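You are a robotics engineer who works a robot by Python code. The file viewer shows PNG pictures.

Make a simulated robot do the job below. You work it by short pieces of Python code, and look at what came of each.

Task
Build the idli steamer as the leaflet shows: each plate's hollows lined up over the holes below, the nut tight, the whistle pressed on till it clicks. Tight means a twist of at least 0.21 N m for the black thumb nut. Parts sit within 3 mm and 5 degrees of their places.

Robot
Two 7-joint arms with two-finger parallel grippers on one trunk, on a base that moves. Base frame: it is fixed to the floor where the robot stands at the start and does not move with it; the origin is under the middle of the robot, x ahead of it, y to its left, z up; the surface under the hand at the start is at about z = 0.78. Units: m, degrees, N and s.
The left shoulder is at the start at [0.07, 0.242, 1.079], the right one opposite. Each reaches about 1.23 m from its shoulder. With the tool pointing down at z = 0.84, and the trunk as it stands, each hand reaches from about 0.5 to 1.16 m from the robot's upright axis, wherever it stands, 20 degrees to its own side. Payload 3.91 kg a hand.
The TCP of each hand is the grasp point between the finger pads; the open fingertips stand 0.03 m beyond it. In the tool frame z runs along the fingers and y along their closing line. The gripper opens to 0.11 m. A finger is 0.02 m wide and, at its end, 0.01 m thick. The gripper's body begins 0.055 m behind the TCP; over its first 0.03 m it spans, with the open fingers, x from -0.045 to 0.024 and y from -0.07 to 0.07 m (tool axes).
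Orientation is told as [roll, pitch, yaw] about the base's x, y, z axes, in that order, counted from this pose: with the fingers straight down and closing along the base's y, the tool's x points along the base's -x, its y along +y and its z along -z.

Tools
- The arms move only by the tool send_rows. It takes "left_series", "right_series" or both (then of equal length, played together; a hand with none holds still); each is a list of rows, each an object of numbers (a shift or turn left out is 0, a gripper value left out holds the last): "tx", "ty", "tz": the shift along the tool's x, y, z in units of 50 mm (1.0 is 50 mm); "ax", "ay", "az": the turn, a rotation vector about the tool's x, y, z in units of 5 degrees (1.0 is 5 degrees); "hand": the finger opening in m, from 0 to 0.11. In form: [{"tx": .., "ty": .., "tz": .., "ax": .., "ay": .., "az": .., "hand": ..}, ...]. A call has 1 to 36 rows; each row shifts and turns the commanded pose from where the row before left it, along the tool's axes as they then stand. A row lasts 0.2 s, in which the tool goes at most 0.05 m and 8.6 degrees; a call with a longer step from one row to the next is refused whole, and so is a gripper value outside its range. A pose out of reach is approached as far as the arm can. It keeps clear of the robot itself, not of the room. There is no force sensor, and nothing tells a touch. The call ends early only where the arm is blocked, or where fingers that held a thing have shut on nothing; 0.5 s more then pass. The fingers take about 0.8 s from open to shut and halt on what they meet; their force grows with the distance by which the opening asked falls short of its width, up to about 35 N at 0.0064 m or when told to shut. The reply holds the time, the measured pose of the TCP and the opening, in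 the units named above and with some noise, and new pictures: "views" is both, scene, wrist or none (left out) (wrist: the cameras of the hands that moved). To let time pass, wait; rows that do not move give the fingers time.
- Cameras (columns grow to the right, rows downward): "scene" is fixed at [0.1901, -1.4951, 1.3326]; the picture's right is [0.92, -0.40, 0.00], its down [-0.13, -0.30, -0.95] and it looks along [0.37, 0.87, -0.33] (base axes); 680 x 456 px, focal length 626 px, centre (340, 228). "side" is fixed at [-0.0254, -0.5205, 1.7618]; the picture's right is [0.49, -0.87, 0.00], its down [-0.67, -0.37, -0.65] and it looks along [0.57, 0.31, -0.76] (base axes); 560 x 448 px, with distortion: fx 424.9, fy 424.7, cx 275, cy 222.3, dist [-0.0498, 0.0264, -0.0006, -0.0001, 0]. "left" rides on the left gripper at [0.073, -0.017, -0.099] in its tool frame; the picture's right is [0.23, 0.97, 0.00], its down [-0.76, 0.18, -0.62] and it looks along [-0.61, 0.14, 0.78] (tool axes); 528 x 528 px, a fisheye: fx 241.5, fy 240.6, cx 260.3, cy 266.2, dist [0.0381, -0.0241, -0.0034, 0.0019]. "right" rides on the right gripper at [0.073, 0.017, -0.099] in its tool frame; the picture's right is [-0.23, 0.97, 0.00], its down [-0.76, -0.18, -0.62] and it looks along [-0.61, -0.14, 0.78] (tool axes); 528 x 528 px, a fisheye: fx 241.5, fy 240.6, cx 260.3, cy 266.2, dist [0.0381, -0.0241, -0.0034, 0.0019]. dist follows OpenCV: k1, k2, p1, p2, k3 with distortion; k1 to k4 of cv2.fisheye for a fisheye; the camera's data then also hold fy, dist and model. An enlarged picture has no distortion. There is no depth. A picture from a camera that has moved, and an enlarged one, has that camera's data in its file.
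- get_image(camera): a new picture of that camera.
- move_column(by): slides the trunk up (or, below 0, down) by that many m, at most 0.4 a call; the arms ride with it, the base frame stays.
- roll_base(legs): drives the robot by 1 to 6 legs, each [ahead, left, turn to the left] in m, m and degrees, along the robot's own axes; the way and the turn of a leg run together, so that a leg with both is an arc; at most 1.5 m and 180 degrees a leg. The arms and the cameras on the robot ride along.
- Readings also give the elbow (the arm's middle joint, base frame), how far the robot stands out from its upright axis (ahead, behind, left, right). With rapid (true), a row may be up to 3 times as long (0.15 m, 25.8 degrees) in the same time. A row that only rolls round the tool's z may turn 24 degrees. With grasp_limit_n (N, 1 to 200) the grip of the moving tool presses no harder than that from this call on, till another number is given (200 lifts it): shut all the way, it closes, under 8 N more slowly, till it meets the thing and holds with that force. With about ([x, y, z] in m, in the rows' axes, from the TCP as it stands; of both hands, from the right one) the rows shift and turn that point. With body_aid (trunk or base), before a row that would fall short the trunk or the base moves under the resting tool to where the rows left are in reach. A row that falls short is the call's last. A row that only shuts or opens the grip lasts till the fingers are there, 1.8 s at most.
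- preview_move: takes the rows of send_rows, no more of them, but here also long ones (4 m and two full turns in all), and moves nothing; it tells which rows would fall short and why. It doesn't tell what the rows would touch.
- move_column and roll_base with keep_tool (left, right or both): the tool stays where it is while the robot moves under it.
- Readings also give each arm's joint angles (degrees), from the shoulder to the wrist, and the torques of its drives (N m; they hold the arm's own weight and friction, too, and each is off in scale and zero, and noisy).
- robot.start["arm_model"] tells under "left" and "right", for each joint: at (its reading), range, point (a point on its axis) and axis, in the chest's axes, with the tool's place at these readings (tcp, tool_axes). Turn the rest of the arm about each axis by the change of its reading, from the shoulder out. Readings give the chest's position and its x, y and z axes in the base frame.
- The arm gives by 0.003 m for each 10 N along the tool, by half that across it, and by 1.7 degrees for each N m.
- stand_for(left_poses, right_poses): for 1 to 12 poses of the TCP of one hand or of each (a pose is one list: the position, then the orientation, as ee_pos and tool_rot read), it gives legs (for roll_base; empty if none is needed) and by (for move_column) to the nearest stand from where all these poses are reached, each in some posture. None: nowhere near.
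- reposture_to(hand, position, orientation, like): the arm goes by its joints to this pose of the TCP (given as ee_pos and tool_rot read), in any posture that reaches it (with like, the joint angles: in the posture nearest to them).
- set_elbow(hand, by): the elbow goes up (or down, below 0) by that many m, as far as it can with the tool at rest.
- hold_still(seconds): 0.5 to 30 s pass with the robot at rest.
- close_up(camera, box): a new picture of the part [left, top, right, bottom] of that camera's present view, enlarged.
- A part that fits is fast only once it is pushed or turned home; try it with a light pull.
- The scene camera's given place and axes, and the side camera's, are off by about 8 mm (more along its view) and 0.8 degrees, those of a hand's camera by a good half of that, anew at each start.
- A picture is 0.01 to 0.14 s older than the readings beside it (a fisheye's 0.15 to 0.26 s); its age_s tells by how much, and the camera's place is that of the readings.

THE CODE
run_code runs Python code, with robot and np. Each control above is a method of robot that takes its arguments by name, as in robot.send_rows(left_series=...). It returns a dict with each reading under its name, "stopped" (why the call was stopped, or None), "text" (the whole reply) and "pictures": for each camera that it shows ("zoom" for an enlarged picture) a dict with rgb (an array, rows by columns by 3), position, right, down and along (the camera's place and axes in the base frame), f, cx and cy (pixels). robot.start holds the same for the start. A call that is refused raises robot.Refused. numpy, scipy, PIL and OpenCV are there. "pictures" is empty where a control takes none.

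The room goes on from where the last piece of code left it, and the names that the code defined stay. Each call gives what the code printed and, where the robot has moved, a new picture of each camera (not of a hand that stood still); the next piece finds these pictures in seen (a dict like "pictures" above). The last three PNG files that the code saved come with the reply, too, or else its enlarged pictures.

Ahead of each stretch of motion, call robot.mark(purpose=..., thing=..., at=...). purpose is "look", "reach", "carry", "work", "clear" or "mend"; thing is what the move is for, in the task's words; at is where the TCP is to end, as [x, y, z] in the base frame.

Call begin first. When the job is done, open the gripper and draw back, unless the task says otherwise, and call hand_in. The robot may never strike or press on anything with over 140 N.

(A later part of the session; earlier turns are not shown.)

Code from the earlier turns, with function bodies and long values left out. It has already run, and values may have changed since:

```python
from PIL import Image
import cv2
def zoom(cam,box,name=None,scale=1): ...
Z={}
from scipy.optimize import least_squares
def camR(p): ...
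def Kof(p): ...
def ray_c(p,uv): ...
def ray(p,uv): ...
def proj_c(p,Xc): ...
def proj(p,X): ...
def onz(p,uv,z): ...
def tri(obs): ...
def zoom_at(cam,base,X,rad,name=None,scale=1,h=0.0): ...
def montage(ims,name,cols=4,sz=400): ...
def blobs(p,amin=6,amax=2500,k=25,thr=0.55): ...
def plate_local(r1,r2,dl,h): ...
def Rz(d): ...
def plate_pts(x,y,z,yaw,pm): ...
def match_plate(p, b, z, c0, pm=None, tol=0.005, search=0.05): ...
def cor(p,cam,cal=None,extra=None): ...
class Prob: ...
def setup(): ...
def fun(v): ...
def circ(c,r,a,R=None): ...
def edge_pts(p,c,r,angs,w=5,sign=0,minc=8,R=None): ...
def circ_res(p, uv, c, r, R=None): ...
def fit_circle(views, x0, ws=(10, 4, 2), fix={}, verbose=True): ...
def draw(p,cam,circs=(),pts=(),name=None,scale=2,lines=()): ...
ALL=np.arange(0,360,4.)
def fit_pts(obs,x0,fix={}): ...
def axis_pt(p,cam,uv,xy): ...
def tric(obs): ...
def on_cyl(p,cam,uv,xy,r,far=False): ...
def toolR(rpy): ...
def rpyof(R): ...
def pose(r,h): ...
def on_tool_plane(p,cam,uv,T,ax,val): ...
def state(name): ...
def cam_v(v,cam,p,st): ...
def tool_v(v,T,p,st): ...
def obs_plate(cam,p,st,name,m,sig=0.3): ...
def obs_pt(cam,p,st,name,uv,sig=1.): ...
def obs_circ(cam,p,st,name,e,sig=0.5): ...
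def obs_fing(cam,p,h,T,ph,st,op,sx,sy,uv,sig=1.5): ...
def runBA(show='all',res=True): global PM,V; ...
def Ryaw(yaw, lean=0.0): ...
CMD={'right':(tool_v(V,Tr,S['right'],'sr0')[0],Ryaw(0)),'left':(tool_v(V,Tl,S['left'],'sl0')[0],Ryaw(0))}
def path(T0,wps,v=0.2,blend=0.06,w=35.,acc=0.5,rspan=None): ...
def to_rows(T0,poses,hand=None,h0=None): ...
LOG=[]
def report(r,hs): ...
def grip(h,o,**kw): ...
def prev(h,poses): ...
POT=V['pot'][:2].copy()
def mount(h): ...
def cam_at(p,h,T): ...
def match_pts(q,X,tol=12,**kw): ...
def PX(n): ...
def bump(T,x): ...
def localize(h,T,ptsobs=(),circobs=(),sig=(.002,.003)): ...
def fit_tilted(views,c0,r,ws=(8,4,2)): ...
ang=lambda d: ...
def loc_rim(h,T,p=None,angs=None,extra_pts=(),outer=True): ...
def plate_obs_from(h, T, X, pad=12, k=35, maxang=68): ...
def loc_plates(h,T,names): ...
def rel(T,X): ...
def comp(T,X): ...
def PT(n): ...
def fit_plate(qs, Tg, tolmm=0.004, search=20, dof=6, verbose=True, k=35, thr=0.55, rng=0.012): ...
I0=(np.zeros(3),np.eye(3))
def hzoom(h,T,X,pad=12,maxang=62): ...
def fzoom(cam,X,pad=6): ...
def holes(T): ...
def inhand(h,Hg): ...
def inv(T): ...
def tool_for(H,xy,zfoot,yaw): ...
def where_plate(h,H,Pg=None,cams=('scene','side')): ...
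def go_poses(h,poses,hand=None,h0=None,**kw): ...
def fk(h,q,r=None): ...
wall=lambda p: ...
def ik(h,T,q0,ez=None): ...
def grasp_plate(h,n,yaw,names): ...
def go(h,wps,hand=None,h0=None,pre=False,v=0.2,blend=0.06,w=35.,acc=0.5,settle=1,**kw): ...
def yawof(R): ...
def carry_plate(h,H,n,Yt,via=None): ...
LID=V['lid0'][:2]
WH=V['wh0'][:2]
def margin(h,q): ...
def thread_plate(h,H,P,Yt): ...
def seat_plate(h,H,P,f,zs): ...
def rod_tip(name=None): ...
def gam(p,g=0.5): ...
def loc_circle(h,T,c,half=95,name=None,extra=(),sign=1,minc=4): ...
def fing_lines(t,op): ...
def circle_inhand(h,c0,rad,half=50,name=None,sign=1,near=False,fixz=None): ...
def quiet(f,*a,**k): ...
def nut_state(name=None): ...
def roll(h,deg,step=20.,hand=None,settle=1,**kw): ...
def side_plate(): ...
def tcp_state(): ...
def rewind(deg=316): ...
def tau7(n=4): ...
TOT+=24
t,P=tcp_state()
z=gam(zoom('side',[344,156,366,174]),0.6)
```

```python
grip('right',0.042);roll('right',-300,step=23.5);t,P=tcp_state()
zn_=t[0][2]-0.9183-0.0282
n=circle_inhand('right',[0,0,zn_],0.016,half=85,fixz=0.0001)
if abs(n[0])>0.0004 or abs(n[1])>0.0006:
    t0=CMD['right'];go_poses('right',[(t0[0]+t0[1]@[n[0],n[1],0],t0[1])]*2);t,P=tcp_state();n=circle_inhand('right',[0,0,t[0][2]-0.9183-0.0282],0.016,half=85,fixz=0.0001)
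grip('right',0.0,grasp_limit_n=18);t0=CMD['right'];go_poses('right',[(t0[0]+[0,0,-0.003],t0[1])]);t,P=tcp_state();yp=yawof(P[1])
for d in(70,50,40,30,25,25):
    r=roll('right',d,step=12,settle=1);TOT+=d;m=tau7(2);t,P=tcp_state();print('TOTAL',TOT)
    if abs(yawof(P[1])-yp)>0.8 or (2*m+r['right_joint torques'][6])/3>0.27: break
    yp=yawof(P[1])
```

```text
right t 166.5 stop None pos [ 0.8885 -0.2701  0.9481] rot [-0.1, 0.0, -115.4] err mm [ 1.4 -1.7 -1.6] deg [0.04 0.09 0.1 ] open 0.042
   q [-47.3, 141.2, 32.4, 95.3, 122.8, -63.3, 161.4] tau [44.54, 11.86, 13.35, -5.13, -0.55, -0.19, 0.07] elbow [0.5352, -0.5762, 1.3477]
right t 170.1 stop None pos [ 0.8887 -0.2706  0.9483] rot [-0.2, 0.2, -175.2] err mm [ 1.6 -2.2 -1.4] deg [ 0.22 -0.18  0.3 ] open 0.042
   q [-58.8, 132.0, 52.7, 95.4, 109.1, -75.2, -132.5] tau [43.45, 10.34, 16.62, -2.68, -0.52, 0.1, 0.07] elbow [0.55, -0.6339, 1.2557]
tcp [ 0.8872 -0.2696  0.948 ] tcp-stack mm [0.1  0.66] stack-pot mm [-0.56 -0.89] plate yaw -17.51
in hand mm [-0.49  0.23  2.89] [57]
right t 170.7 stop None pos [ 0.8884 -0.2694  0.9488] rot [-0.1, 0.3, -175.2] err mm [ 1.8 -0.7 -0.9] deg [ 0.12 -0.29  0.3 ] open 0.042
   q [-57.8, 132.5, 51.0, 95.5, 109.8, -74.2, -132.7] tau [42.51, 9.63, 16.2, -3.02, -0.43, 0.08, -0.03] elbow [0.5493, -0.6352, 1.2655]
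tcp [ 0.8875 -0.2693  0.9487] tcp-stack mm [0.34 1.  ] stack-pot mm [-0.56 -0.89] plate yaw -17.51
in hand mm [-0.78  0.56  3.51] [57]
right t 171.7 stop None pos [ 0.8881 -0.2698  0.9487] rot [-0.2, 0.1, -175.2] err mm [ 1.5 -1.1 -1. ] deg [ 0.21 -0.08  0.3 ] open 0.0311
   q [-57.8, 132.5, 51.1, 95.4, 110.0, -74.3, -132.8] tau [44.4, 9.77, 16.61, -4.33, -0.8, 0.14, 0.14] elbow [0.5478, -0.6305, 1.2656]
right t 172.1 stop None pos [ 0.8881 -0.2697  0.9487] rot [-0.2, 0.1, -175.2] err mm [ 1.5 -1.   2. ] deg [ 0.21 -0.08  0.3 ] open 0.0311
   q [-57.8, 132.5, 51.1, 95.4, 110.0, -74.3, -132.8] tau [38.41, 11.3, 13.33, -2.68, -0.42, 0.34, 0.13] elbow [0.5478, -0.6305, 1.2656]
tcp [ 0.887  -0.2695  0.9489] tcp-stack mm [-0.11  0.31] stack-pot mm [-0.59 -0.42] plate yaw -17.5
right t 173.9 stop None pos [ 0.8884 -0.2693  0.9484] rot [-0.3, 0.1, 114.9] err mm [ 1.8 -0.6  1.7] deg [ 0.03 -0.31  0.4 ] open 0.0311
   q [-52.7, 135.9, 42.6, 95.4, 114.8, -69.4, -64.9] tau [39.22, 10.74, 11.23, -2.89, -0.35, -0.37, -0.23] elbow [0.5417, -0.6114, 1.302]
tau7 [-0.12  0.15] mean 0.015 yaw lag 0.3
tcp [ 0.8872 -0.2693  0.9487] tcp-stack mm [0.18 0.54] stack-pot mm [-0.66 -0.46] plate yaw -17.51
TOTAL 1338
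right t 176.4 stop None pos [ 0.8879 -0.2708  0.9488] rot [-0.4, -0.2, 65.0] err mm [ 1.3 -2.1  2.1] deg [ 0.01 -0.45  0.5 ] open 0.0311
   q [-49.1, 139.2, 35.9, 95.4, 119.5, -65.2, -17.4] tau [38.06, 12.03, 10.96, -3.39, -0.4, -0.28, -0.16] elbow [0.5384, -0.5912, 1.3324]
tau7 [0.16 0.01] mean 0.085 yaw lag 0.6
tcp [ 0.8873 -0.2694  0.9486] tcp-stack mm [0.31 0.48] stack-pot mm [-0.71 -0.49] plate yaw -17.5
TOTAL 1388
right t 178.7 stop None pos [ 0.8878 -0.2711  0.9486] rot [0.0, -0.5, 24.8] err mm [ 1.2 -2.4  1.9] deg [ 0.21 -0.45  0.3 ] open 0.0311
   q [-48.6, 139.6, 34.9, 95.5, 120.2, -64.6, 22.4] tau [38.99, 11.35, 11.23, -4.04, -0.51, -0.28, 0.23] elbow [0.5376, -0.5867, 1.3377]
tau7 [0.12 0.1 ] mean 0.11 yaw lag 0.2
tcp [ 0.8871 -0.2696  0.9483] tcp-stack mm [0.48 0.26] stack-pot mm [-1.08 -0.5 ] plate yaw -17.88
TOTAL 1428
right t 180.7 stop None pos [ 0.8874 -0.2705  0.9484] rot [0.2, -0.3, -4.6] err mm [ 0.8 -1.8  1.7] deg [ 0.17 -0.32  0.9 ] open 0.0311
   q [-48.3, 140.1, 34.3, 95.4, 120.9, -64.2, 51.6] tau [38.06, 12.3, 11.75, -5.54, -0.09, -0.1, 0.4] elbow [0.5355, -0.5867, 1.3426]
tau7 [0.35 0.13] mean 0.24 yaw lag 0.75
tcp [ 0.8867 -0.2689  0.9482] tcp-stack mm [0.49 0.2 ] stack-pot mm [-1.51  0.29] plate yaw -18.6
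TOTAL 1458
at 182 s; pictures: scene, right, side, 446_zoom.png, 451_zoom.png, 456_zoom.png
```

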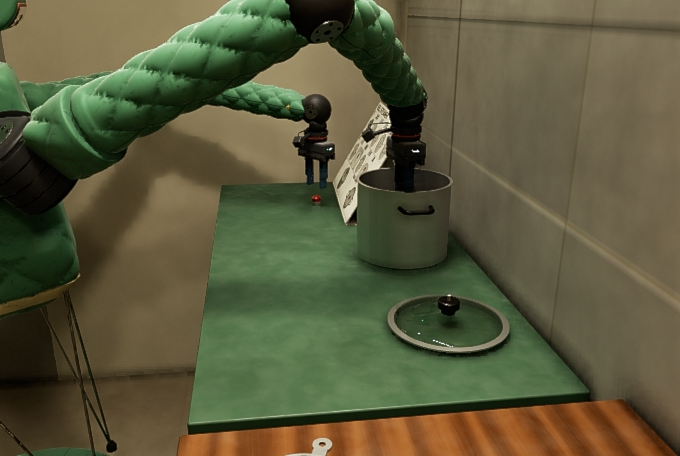

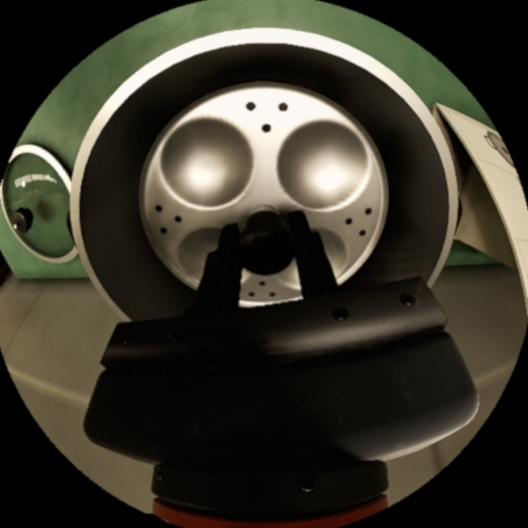

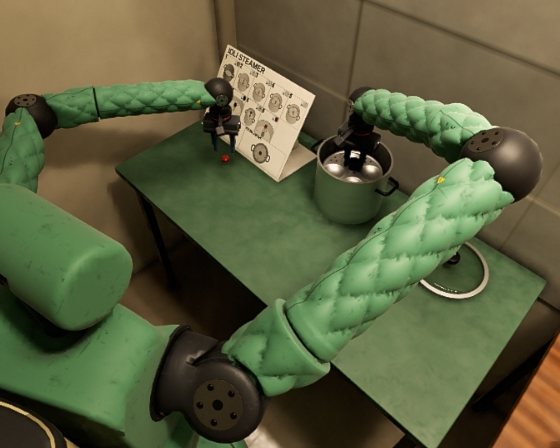

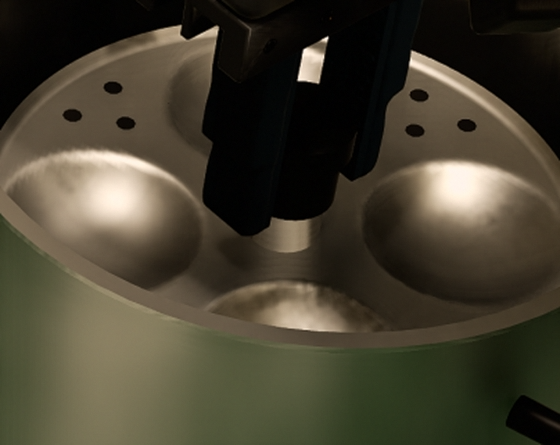

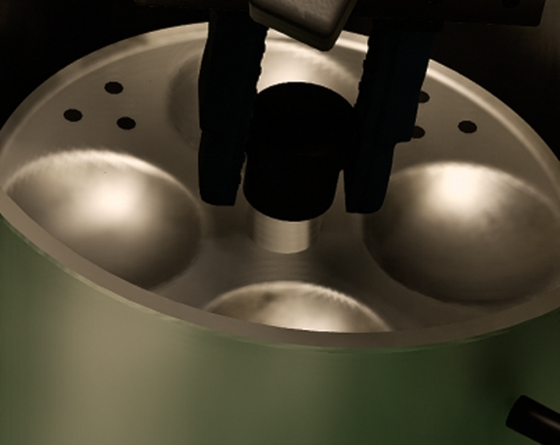

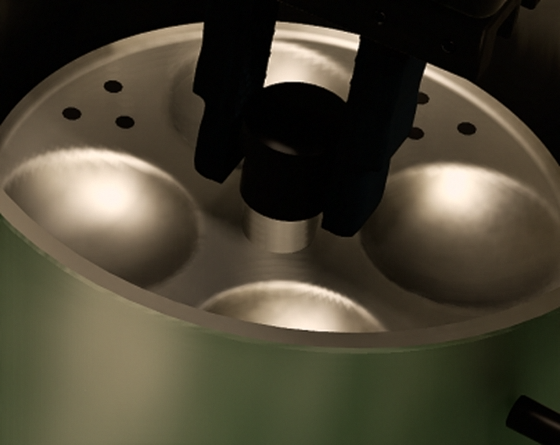

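```python
t0=CMD['right'];go_poses('right',[(t0[0]+[0,0,-0.0015],t0[1]),(t0[0]+[0,0,-0.003],t0[1])],grasp_limit_n=28)
m=tau7(4);t,P=tcp_state()
r=roll('right',8,step=4,settle=1);TOT+=8;m=tau7(5);t,P=tcp_state();print('TOTAL',TOT)
```

```text
right t 182.5 stop None pos [ 0.8875 -0.2705  0.9484] rot [0.4, -0.2, -4.9] err mm [ 0.9 -1.8  4.7] deg [ 0.38 -0.24  0.6 ] open 0.0308
   q [-48.3, 140.1, 34.3, 95.3, 121.0, -64.1, 51.8] tau [35.74, 10.51, 10.65, -3.72, -0.58, 0.26, 0.1] elbow [0.5381, -0.5869, 1.3408]
tau7 [0.27 0.35 0.3  0.13] mean 0.262 yaw lag 0.52
tcp [ 0.8867 -0.269   0.9481] tcp-stack mm [0.47 0.14] stack-pot mm [-1.46  0.28] plate yaw -18.66
right t 185.3 stop None pos [ 0.8876 -0.2706  0.9484] rot [0.4, -0.4, -12.3] err mm [ 1.  -1.9  4.7] deg [ 0.3  -0.48  1.2 ] open 0.0308
   q [-48.8, 139.6, 35.1, 95.4, 120.2, -64.5, 59.5] tau [36.3, 10.88, 9.55, -4.76, -0.54, 0.17, 0.42] elbow [0.5358, -0.5866, 1.3399]
tau7 [0.22 0.29 0.24 0.27 0.23] mean 0.25 yaw lag 0.88
tcp [ 0.8869 -0.269   0.9481] tcp-stack mm [0.47 0.12] stack-pot mm [-1.3   0.23] plate yaw -18.86
TOTAL 1466
at 188 s; pictures: scene, right, side, 464_zoom.png, 472_zoom.png
```

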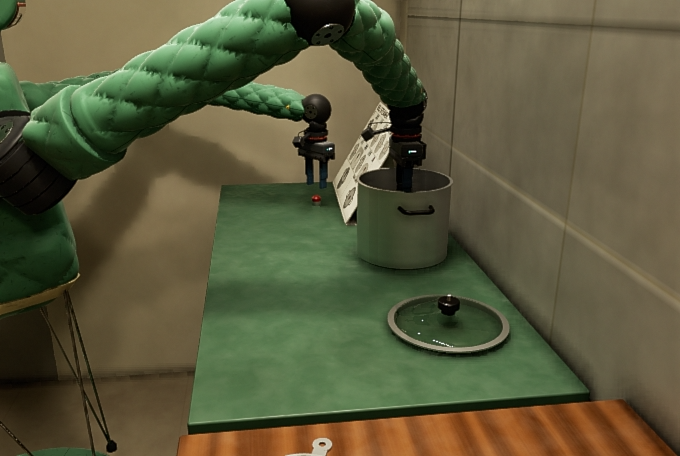

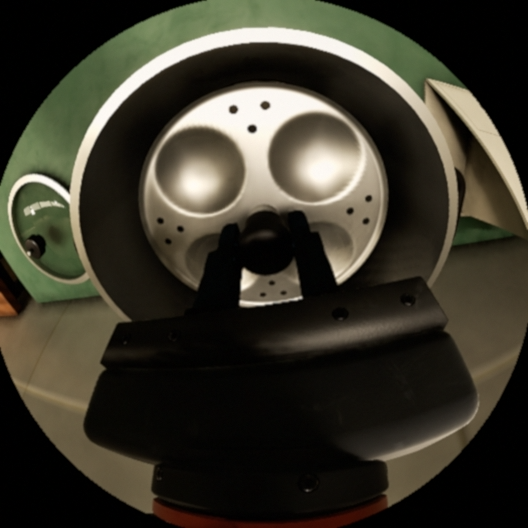

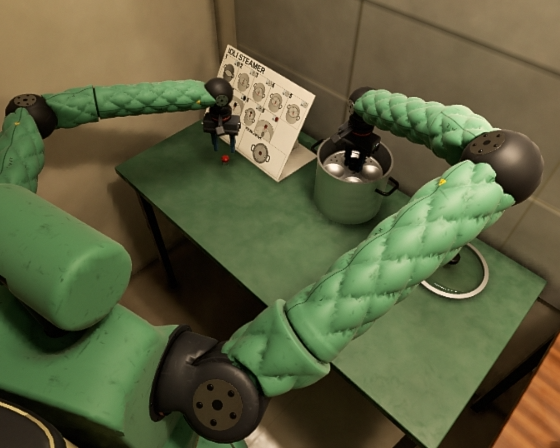

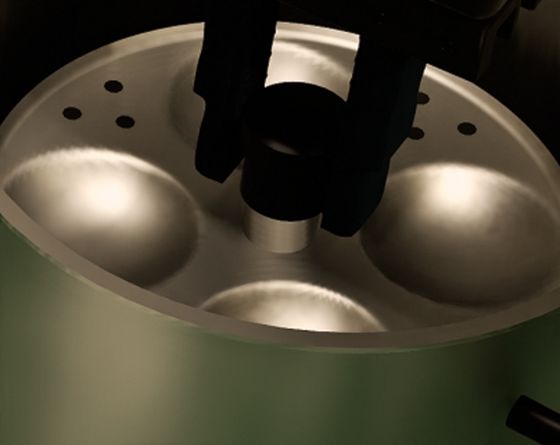

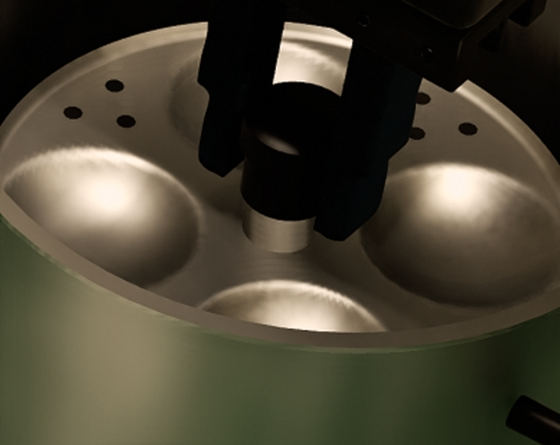

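```python
r=roll('right',14,step=4.7,settle=1);TOT+=14;m=tau7(4);t,P=tcp_state();print('TOTAL',TOT)
```

```text
right t 188.9 stop None pos [ 0.8884 -0.2694  0.947 ] rot [0.5, -0.2, -26.3] err mm [ 1.8 -0.7  3.3] deg [ 0.36 -0.4   1.2 ] open 0.0308
   q [-49.4, 138.9, 36.4, 95.3, 119.3, -65.3, 74.0] tau [35.4, 11.36, 10.81, -2.87, 0.22, -0.2, 0.25] elbow [0.5388, -0.5928, 1.3323]
tau7 [0.41 0.29 0.36 0.23] mean 0.322 yaw lag 0.9
tcp [ 0.8872 -0.2694  0.9474] tcp-stack mm [ 0.89 -0.2 ] stack-pot mm [-1.38  0.22] plate yaw -19.0
TOTAL 1480
at 191 s; pictures: scene, right, side, 480_zoom.png
```

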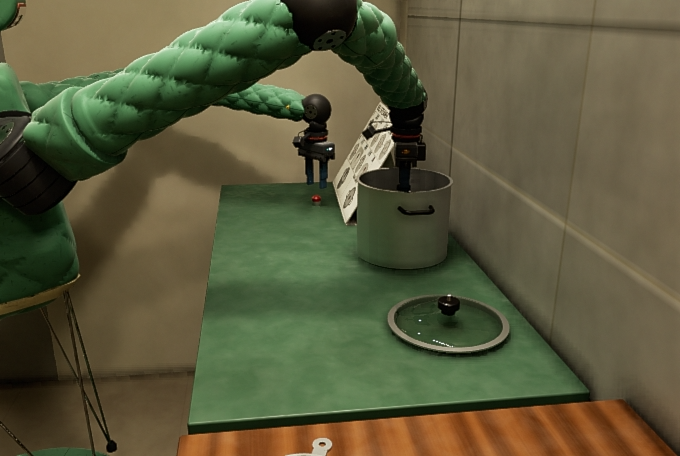

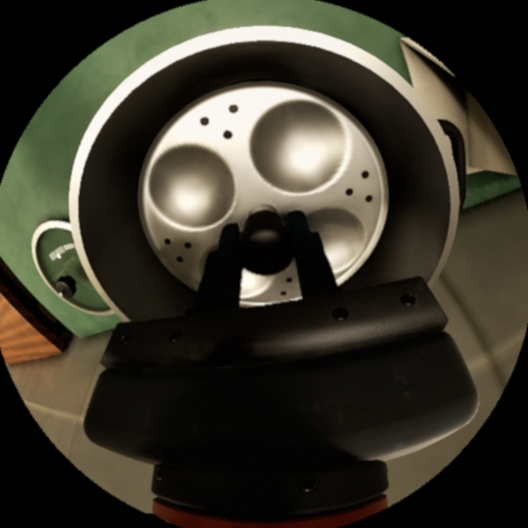

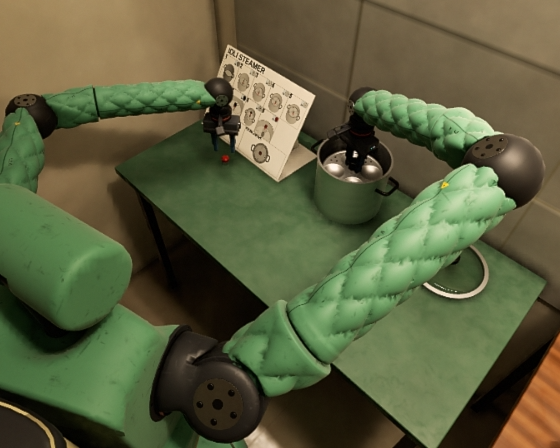

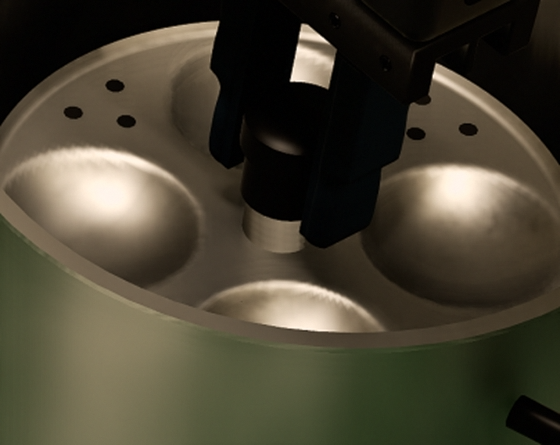

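```python
def nut_phase():
    z=gam(zoom('right',[238,215,296,280]));q=cam_at(z,'right',I0);x=np.array([0,0,0.002,0.016]);an=180+np.arange(-48,62,0.5)
    for w in(22,8,3):
        e=edge_pts(q,x[:3],0.016,an,w,1,minc=3)
        s=least_squares(lambda y:np.r_[circ_res(q,e,y,0.016),(y[2]-0.002)/0.001],x[:3],loss='cauchy',f_scale=max(1,w/5),x_scale=1e-3);x[:3]=s.x
    d=ray(q,e);Pp=q['position']+d*((x[2]-q['position'][2])/d[:,2])[:,None]-x[:3];a=np.arctan2(Pp[:,1],Pp[:,0]);rr=np.hypot(Pp[:,0],Pp[:,1]);rr=np.clip(rr-np.median(rr),-2e-4,2e-4)
    amp={n:(rr*np.exp(1j*n*a)).mean()*2e3 for n in(16,20,24,28,32,36,40,48)}
    print((x[:3]*1e3).round(2),{n:round(abs(v),3) for n,v in amp.items()});n=max(amp,key=lambda k:abs(amp[k]));print('sides',n,'phase',round(np.degrees(np.angle(amp[n]))/n,2))
    return z
z=nut_phase();Image.fromarray(z['rgb']).save('b.png')
z=gam(zoom('side',[344,156,366,174]),0.6)
draw(z,'side',[[*P[0][:2],0.9178,.0133],[*P[0][:2],0.903,.011]],name='a.png',scale=2);
op=[l[3]['right_joint torques'][6] for l in LOG if l[3]['right_opening']>0.04];print('zero',np.mean(op),np.std(op),len(op))
```

```text
[ 0.8  -0.08  2.38] {16: np.float64(0.001), 20: np.float64(0.002), 24: np.float64(0.003), 28: np.float64(0.005), 32: np.float64(0.032), 36: np.float64(0.005), 40: np.float64(0.005), 48: np.float64(0.001)}
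sides 32 phase 0.23
zero 0.0563888888888889 0.07126448304176405 36
at 191 s; pictures: b.png, a.png
```

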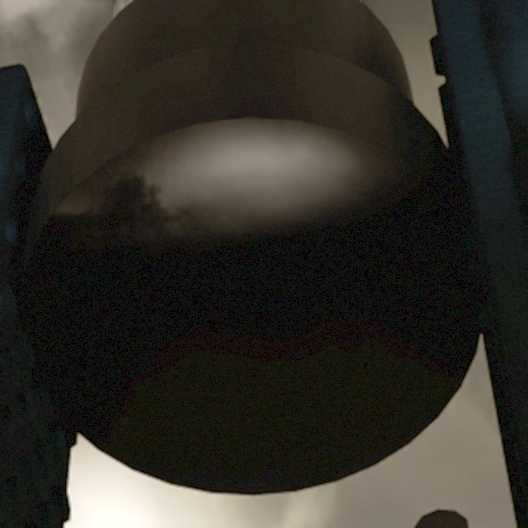

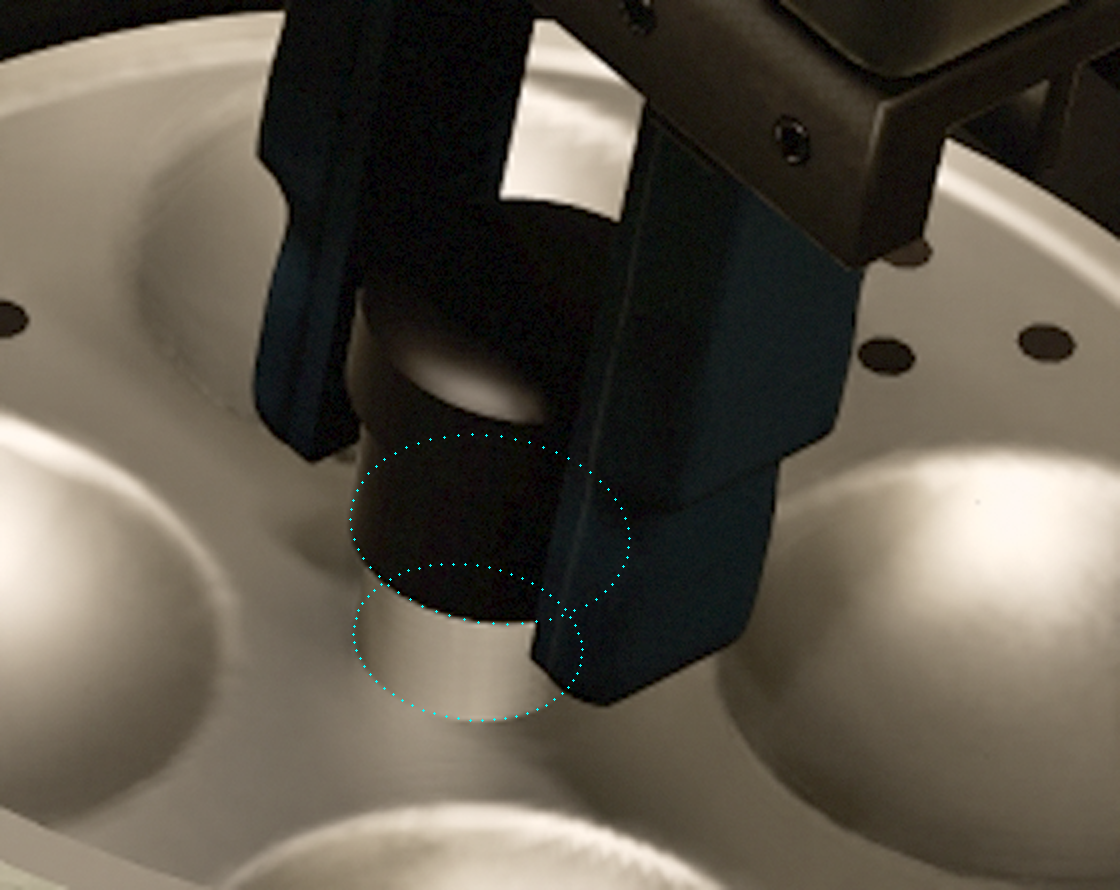

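```python
grip('right',0.0,grasp_limit_n=200)
r=roll('right',8,step=4,settle=1);TOT+=8;m=tau7(5);t,P=tcp_state();z=nut_phase()
```

```text
right t 191.4 stop None pos [ 0.8883 -0.2694  0.947 ] rot [0.5, -0.2, -26.8] err mm [ 1.7 -0.7  3.3] deg [ 0.35 -0.41  0.7 ] open 0.0304
   q [-49.3, 138.9, 36.3, 95.4, 119.3, -65.2, 74.5] tau [34.12, 9.92, 9.76, -2.55, 0.1, -0.03, 0.31] elbow [0.5412, -0.5934, 1.3307]
right t 192.3 stop None pos [ 0.8879 -0.2691  0.9469] rot [0.5, -0.2, -34.4] err mm [ 1.3 -0.4  3.2] deg [ 0.3  -0.45  1.1 ] open 0.0304
   q [-48.7, 139.5, 35.1, 95.4, 120.2, -64.5, 81.7] tau [34.66, 10.54, 9.9, -2.73, -0.04, -0.12, 0.39] elbow [0.5357, -0.59, 1.3343]
tau7 [0.53 0.42 0.3  0.34 0.37] mean 0.392 yaw lag 0.76
tcp [ 0.8867 -0.269   0.9473] tcp-stack mm [ 0.71 -0.2 ] stack-pot mm [-1.7   0.58] plate yaw -21.65
[ 0.72 -0.07  2.16] {16: np.float64(0.001), 20: np.float64(0.003), 24: np.float64(0.003), 28: np.float64(0.007), 32: np.float64(0.032), 36: np.float64(0.004), 40: np.float64(0.008), 48: np.float64(0.002)}
sides 32 phase -1.09
at 195 s; pictures: scene, right, side, 492_zoom.png, 493_zoom.png
```

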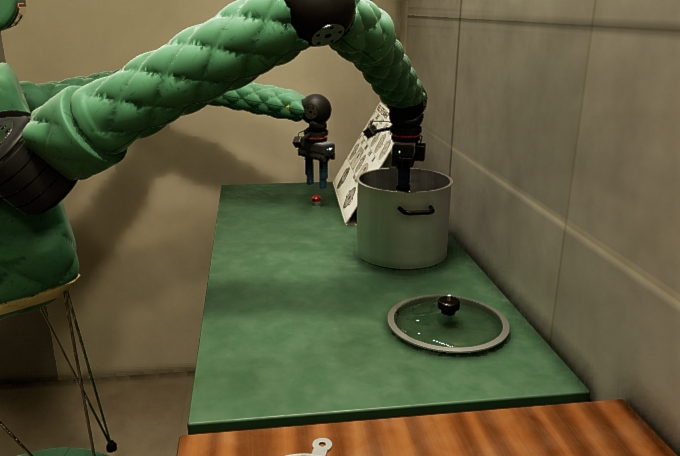

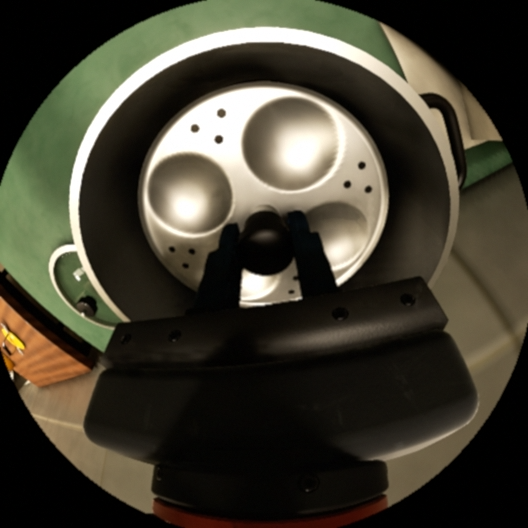

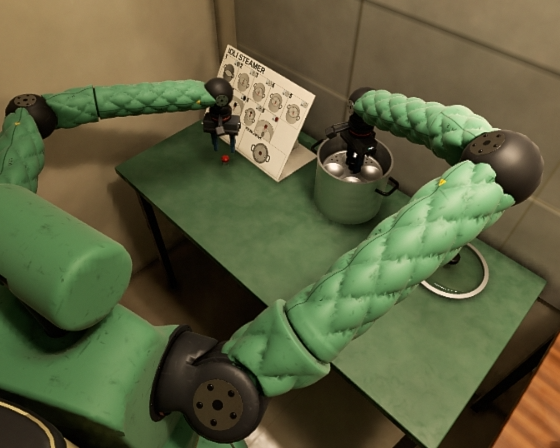

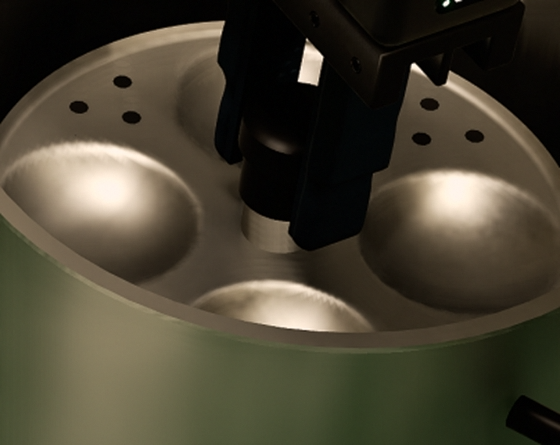

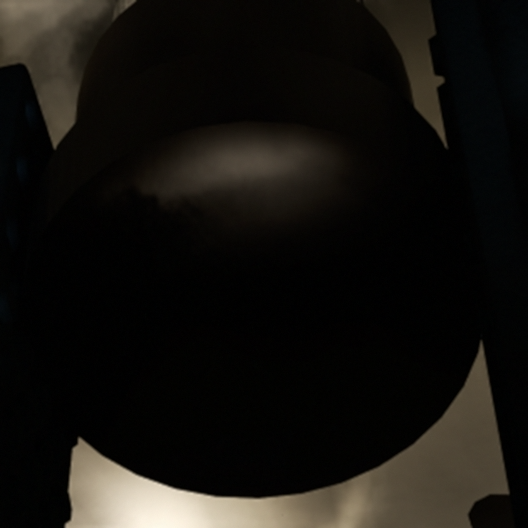

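```python
def pot_check(name=None):
    zs=zoom('scene',[335,160,475,275]);zi=zoom('side',[300,125,410,230])
    x,_=fit_circle([('scene',zs,ALL,1),('side',zi,ALL,1)],V['pot'],(4,2));print('pot moved mm',((x-V['pot'])*1e3).round(2))
    zh=zoom('scene',[392,195,440,227]);a=cv2.cvtColor(zh['rgb'],cv2.COLOR_RGB2GRAY);b=cv2.cvtColor(Z['sc_h']['rgb'],cv2.COLOR_RGB2GRAY)
    if name: Image.fromarray(np.clip(np.dstack([a/a.mean(),b/b.mean(),b/b.mean()])*120,0,255).astype(np.uint8)).save(name)
pot_check('a.png')
```

```text
[ 0.8877 -0.2694  0.9596  0.1027] [(84, 0.01), (59, 0.01)]
pot moved mm [ 0.04  0.   -0.04 -0.01]
at 195 s; pictures: a.png
```

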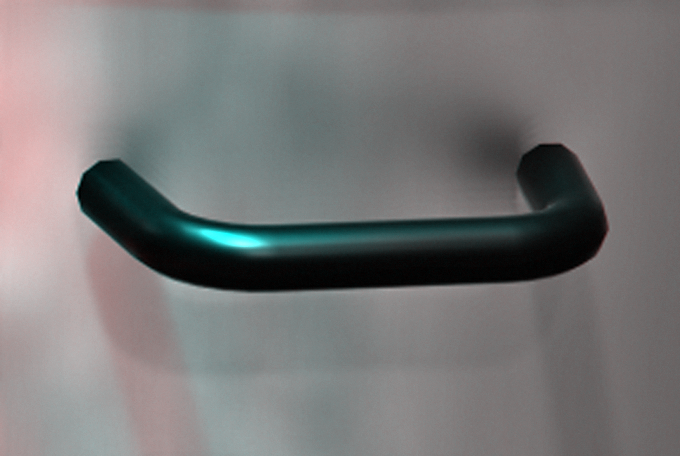

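```python
t0=CMD['right'];Rr=t0[1]@Rz(-0.45)
r=go_poses('right',[(t0[0]+[0,0,z],Rr) for z in(0.0015,0.004,0.0065,0.0078,0.0078)])
t,P=tcp_state();z=nut_phase()
Pg=(np.array([0.886,-0.269,0.903]),Rz(-21.6));Pw=fit_plate([cam_at(hzoom('right',t,holes(Pg)),'right',t)],Pg,search=4)
```

```text
right t 195.9 stop None pos [ 0.8874 -0.271   0.9483] rot [0.5, -0.1, -34.9] err mm [ 0.8 -2.3 -3.2] deg [ 0.35 -0.37  0.15] open 0.0304
   q [-48.4, 139.5, 34.9, 95.7, 120.2, -64.5, 82.2] tau [49.47, 12.13, 17.71, -8.82, -0.46, 0.06, -0.07] elbow [0.535, -0.5921, 1.3361]
tcp [ 0.8869 -0.2702  0.9473] tcp-stack mm [ 0.78 -0.27] stack-pot mm [-1.53 -0.6 ] plate yaw -21.69
[ 0.71 -0.07  2.18] {16: np.float64(0.0), 20: np.float64(0.004), 24: np.float64(0.003), 28: np.float64(0.007), 32: np.float64(0.031), 36: np.float64(0.002), 40: np.float64(0.007), 48: np.float64(0.002)}
sides 32 phase -1.09
plate [ 0.8864 -0.27    0.9029] rpy [ -0.07  -0.04 -21.68] shift mm [ 0.41 -0.98 -0.1 ] turn [-0.07 -0.04 -0.08] n [7] rms 0.02
at 196 s; pictures: scene, side, 500_zoom.png, 501_zoom.png, 502_zoom.png
```

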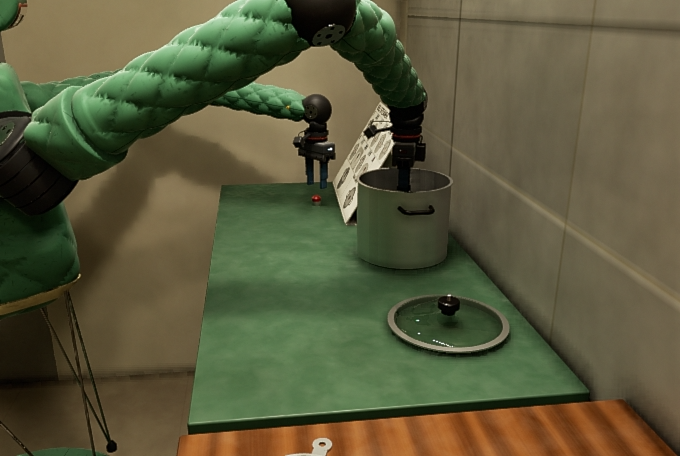

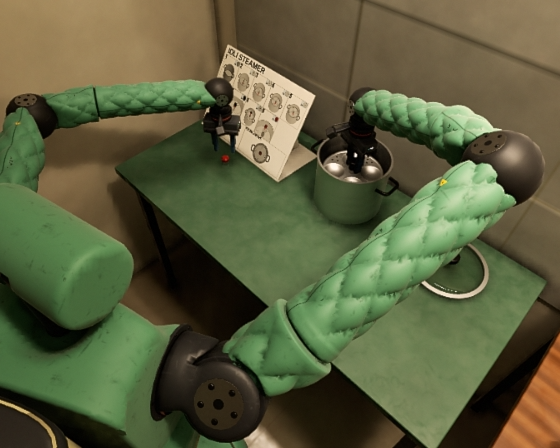

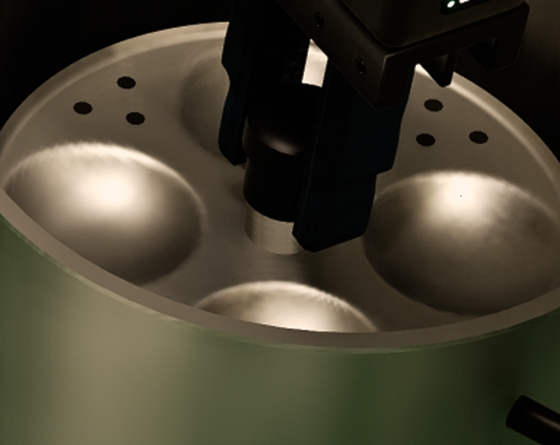

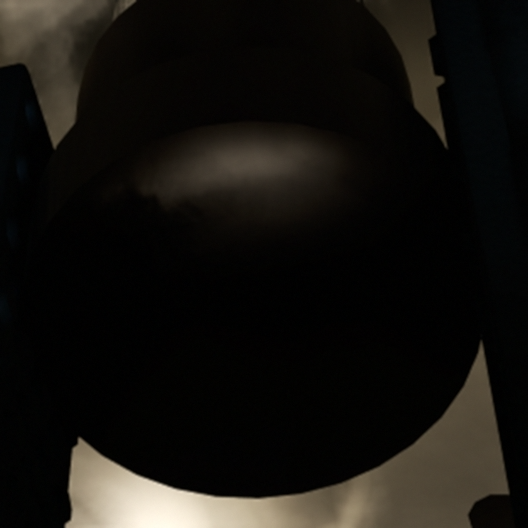

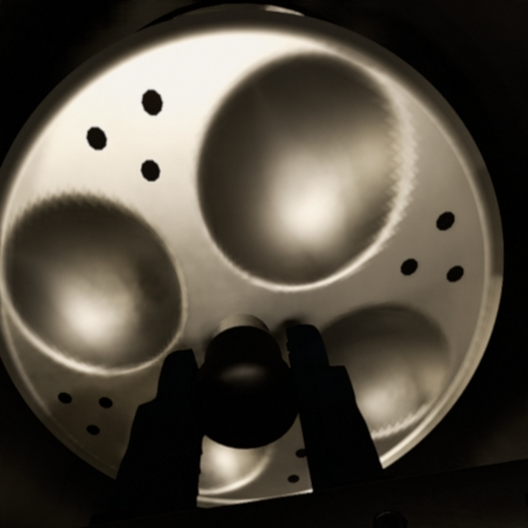

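```python
robot.mark(purpose="mend",thing="idli stand with plates, lined up with the handles",at=[float(POT[0]),float(POT[1]),0.9475])
t0=CMD['right'];rel0=rpyof(t[1])[2]-yawof(Pw[1])
r=go_poses('right',[(t0[0]+np.array([0.0014*s,0.0006*s,0.0008]),t0[1]@Rz(-6.3*s)) for s in(0.1,0.4,0.75,1,1,1)])
t,P=tcp_state();z=nut_phase()
Pg=(np.array([*POT,0.903]),Rz(-15.4));Pw=fit_plate([cam_at(hzoom('right',t,holes(Pg)),'right',t)],Pg,search=7);print('hand-plate angle before/after',rel0,rpyof(t[1])[2]-yawof(Pw[1]))
```

```text
right t 197.2 stop None pos [ 0.8886 -0.2698  0.9478] rot [0.5, 0.2, -28.5] err mm [ 0.6 -1.7 -4.5] deg [ 0.53 -0.06  0.25] open 0.0304
   q [-49.1, 139.0, 36.1, 95.3, 120.0, -65.4, 75.9] tau [50.08, 12.99, 17.33, -8.2, -0.43, 0.25, 0.14] elbow [0.5394, -0.5893, 1.3352]
tcp [ 0.8877 -0.2692  0.9483] tcp-stack mm [-0.08 -0.71] stack-pot mm [0.12 0.92] plate yaw -15.55
[ 0.74 -0.06  2.13] {16: np.float64(0.001), 20: np.float64(0.004), 24: np.float64(0.004), 28: np.float64(0.007), 32: np.float64(0.033), 36: np.float64(0.003), 40: np.float64(0.006), 48: np.float64(0.001)}
sides 32 phase -1.07
plate [ 0.8869 -0.2689  0.9039] rpy [  0.06   0.24 -15.27] shift mm [-0.81  0.49  0.85] turn [0.06 0.24 0.13] n [7] rms 0.02
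hand-plate angle before/after -13.222430990989906 -13.228503092214089
at 197 s; pictures: scene, right, side, 506_zoom.png, 507_zoom.png, 508_zoom.png
```

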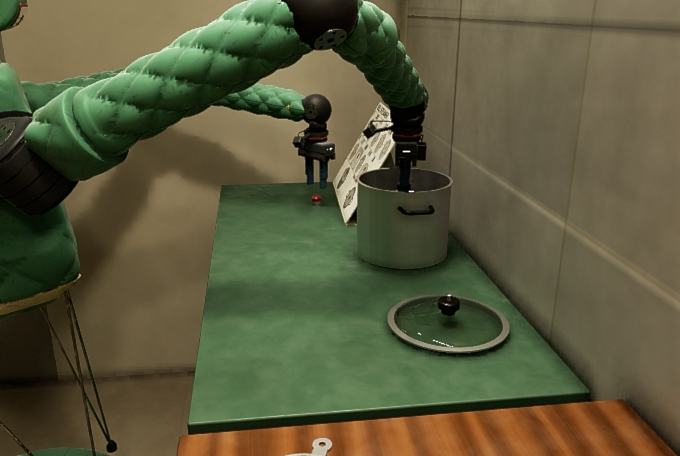

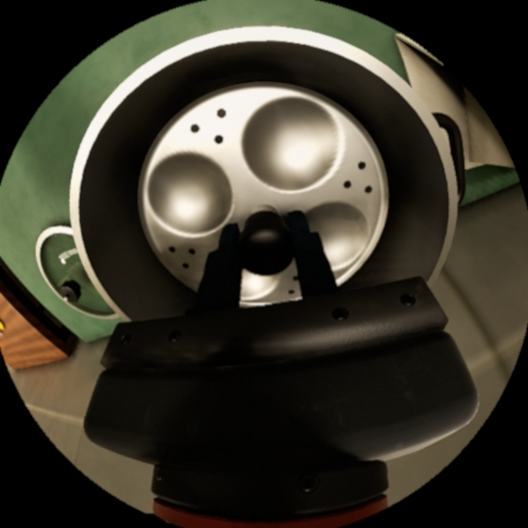

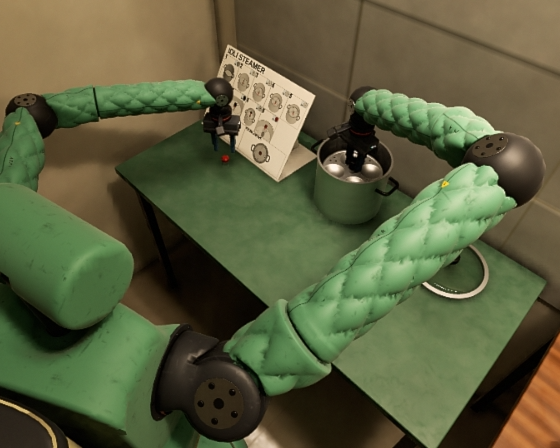

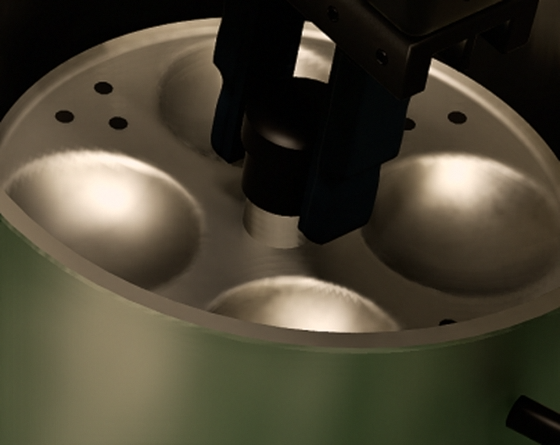

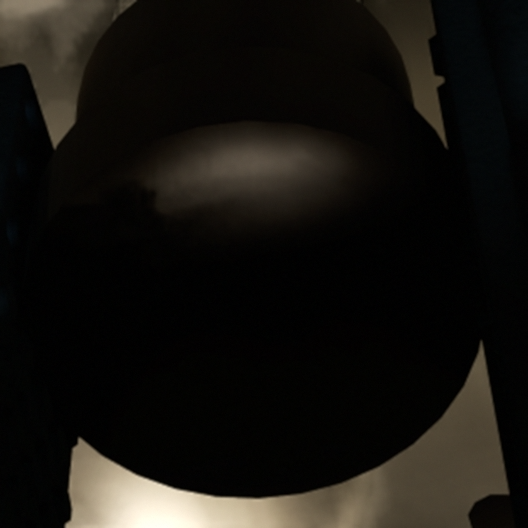

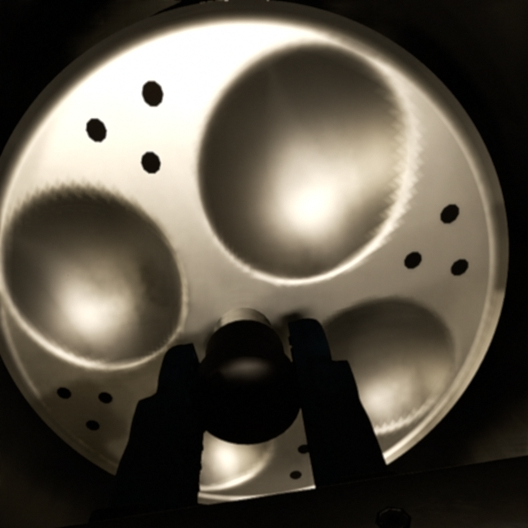

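```python
t0=CMD['right']
r=go_poses('right',[(t0[0]+np.array([0.0009,-0.0003,-z]),t0[1]) for z in(0.0,0.001,0.003,0.0047,0.0047)])
t,P=tcp_state()
Pw=fit_plate([cam_at(hzoom('right',t,holes(Pg)),'right',t)],Pg,search=7)
print(tric([('scene',Z['sc_lid'],np.array([539,166])/1.6),('right',Z['r_lid'],np.array([516,729])/2)]))
print('lid',axis_pt(Z['sc_lid'],'scene',np.array([[520,208],[555,210],[449,216],[622,224],[447,258],[620,266],[475,302],[586,308]])/1.6,LID))
print('wh',axis_pt(Z['sc_wh'],'scene',np.array([[411,290],[625,290],[420,362],[616,362],[420,463],[617,463]])/1.5,WH))
```

```text
right t 198.5 stop None pos [ 0.891  -0.2703  0.9472] rot [0.5, -0.2, -28.5] err mm [ 2.1 -1.9 -0.4] deg [ 0.34 -0.42  0.25] open 0.0304
   q [-49.3, 139.1, 36.0, 95.1, 119.8, -65.2, 75.9] tau [43.74, 12.03, 14.64, -7.19, -0.92, 0.4, 0.06] elbow [0.5367, -0.5929, 1.3296]
tcp [ 0.8892 -0.2693  0.9473] tcp-stack mm [ 0.69 -0.1 ] stack-pot mm [0.78 0.13] plate yaw -15.3
plate [ 0.8887 -0.2692  0.9029] rpy [ -0.07  -0.22 -15.28] shift mm [ 0.96  0.19 -0.13] turn [-0.07 -0.22  0.12] n [7] rms 0.04
(array([ 0.7918, -0.6178,  0.8428]), [0.0, 0.0])
lid [[-0.0039  0.8318]
 [ 0.0041  0.8321]
 [-0.0199  0.8282]
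 [ 0.0195  0.83  ]
 [-0.0197  0.8174]
 [ 0.0197  0.8193]
 [-0.0127  0.8067]
 [ 0.0128  0.8078]]
wh [[-0.013   0.8018]
 [ 0.013   0.8017]
 [-0.0119  0.7927]
 [ 0.0119  0.7926]
 [-0.0121  0.7799]
 [ 0.0119  0.7797]]
at 198 s; pictures: scene, side, 512_zoom.png, 513_zoom.png
```

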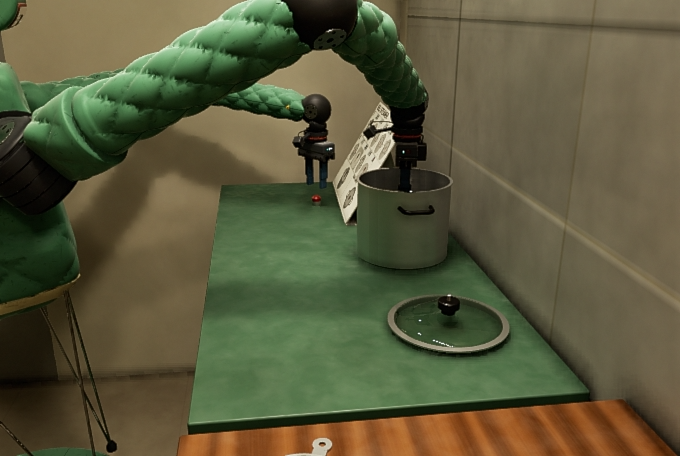

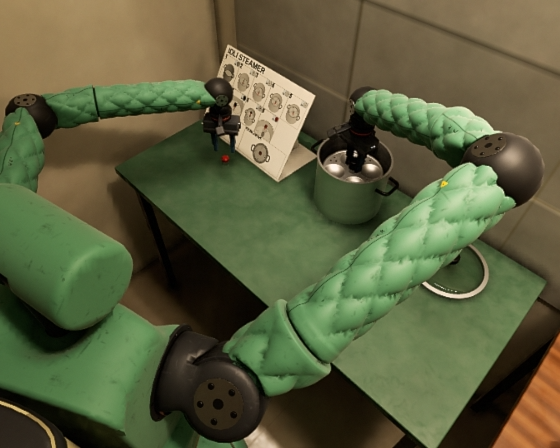

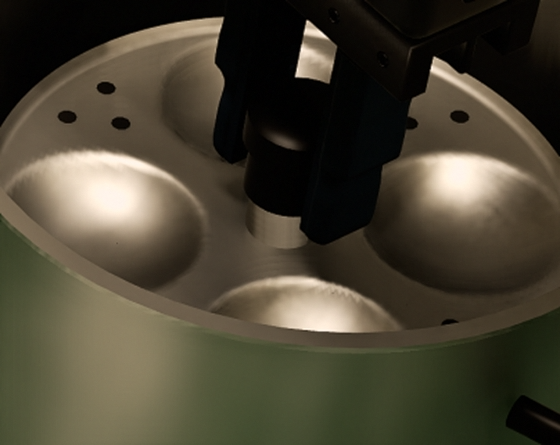

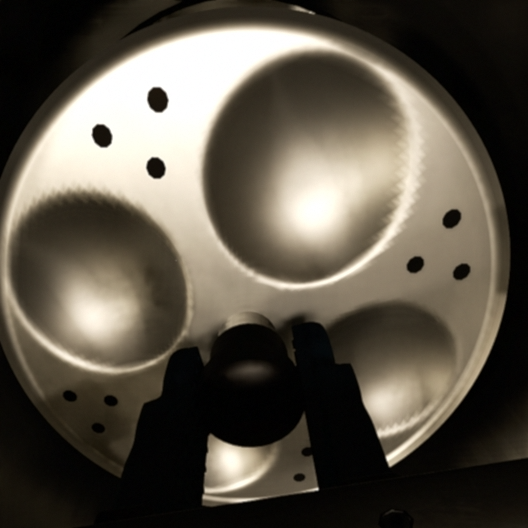

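```python
robot.mark(purpose="clear",thing="black thumb nut",at=[float(POT[0]),float(POT[1]),1.03])
r=grip('right',0.06);t,P=tcp_state();CMD['right']=t0=t;yawL=-15.
wps=[(np.r_[t0[0][:2],1.045],Ryaw(-27),0.04),([*(LID+0.15*(POT-LID)),1.03],Ryaw(yawL-3),0.08),([*LID,0.94],Ryaw(yawL),0.04),([*LID,0.885],Ryaw(yawL))]
pr=go('right',wps,pre=True,v=0.2,acc=0.3)
if 'every row' in pr['text']:
    robot.mark(purpose="reach",thing="lid",at=[float(LID[0]),float(LID[1]),0.843])
    r=go('right',wps,v=0.2,acc=0.3)
    def loc_lid(T):
        p=robot.get_image(camera='right')['pictures']['right'];t=T;a0=rpyof(T[1])[2]+180
        for w in(4,2):
            e=edge_pts(cam_at(p,'right',t),V['lid0'][:3],V['lid0'][3],a0+np.arange(-120,121,2.),w,-1);t=localize('right',T,[],[(p,V['lid0'],e)])
        return t
    CMD['right']=loc_lid(pose(r,'right'));g=np.array([*LID,0.843]);side_plate()
    r=go('right',[(g,Ryaw(yawL))],hand=0.052,v=0.06,acc=0.15);tr=loc_lid(pose(r,'right'));print('err mm',(tr[0]-g)*1e3)
    zoom('side',[310,125,400,195],'a.png',2)
```

```text
right t 199.0 stop None pos [ 0.8919 -0.2693  0.9473] rot [0.6, -0.1, -28.5] err mm [ 3.  -0.9 -0.3] deg [ 0.48 -0.38  0.25] open 0.0595
   q [-49.3, 139.1, 36.1, 95.0, 119.8, -65.2, 75.8] tau [44.74, 12.17, 14.64, -4.97, -0.47, -0.09, 0.27] elbow [0.5367, -0.5929, 1.3296]
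tcp [ 0.8899 -0.2695  0.9474] tcp-stack mm [ 1.44 -0.26] stack-pot mm [0.79 0.13] plate yaw -15.31
18 every row is in reach
right t 202.7 stop None pos [ 0.792  -0.6191  0.8849] rot [-0.1, 0.4, -15.2] err mm [ 0.1 -1.1 -0.1] deg [ 0.01  0.41 -0.2 ] open 0.0595
   q [-28.2, 102.3, 19.5, 102.3, 98.7, -78.7, 45.6] tau [25.04, 36.95, 16.55, 0.42, -0.67, 0.11, 0.08] elbow [0.339, -0.8342, 1.1754]
loc [ 0.7921 -0.6182  0.8886] [ -0.08   0.36 -15.2 ] d mm [0.14 0.92 3.71] sd [0.39 0.39 0.21 2.67 2.94 3.  ] rms 0.27
loc [ 0.7921 -0.6182  0.8887] [ -0.07   0.36 -15.2 ] d mm [0.15 0.91 3.75] sd [0.39 0.39 0.21 2.68 2.94 3.  ] rms 0.24
plate [ 0.8885 -0.2692  0.903 ] rpy [  0.     0.   -15.29] shift mm [ 1.49  0.77 -0.  ] turn [0.   0.   0.01] n [6] rms 0.06
right t 204.3 stop None pos [ 0.7906 -0.6192  0.8397] rot [-0.1, -0.1, -14.6] err mm [-1.3 -1.2 -3.3] deg [-0.12 -0.07  0.4 ] open 0.0524
   q [-32.3, 102.2, 19.3, 102.6, 96.9, -74.2, 45.7] tau [24.95, 34.73, 17.7, 0.18, -0.62, 0.18, -0.07] elbow [0.3494, -0.8336, 1.1663]
loc [ 0.7902 -0.6174  0.8408] [ -0.07  -0.14 -14.6 ] d mm [-0.39  1.83  1.12] sd [0.25 0.27 0.15 2.4  2.84 3.  ] rms 0.19
loc [ 0.7902 -0.6174  0.8408] [ -0.07  -0.13 -14.6 ] d mm [-0.39  1.84  1.14] sd [0.25 0.27 0.15 2.4  2.8  3.  ] rms 0.18
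err mm [-1.7048  0.6151 -2.1613]
at 204 s; pictures: scene, right, side, a.png
```

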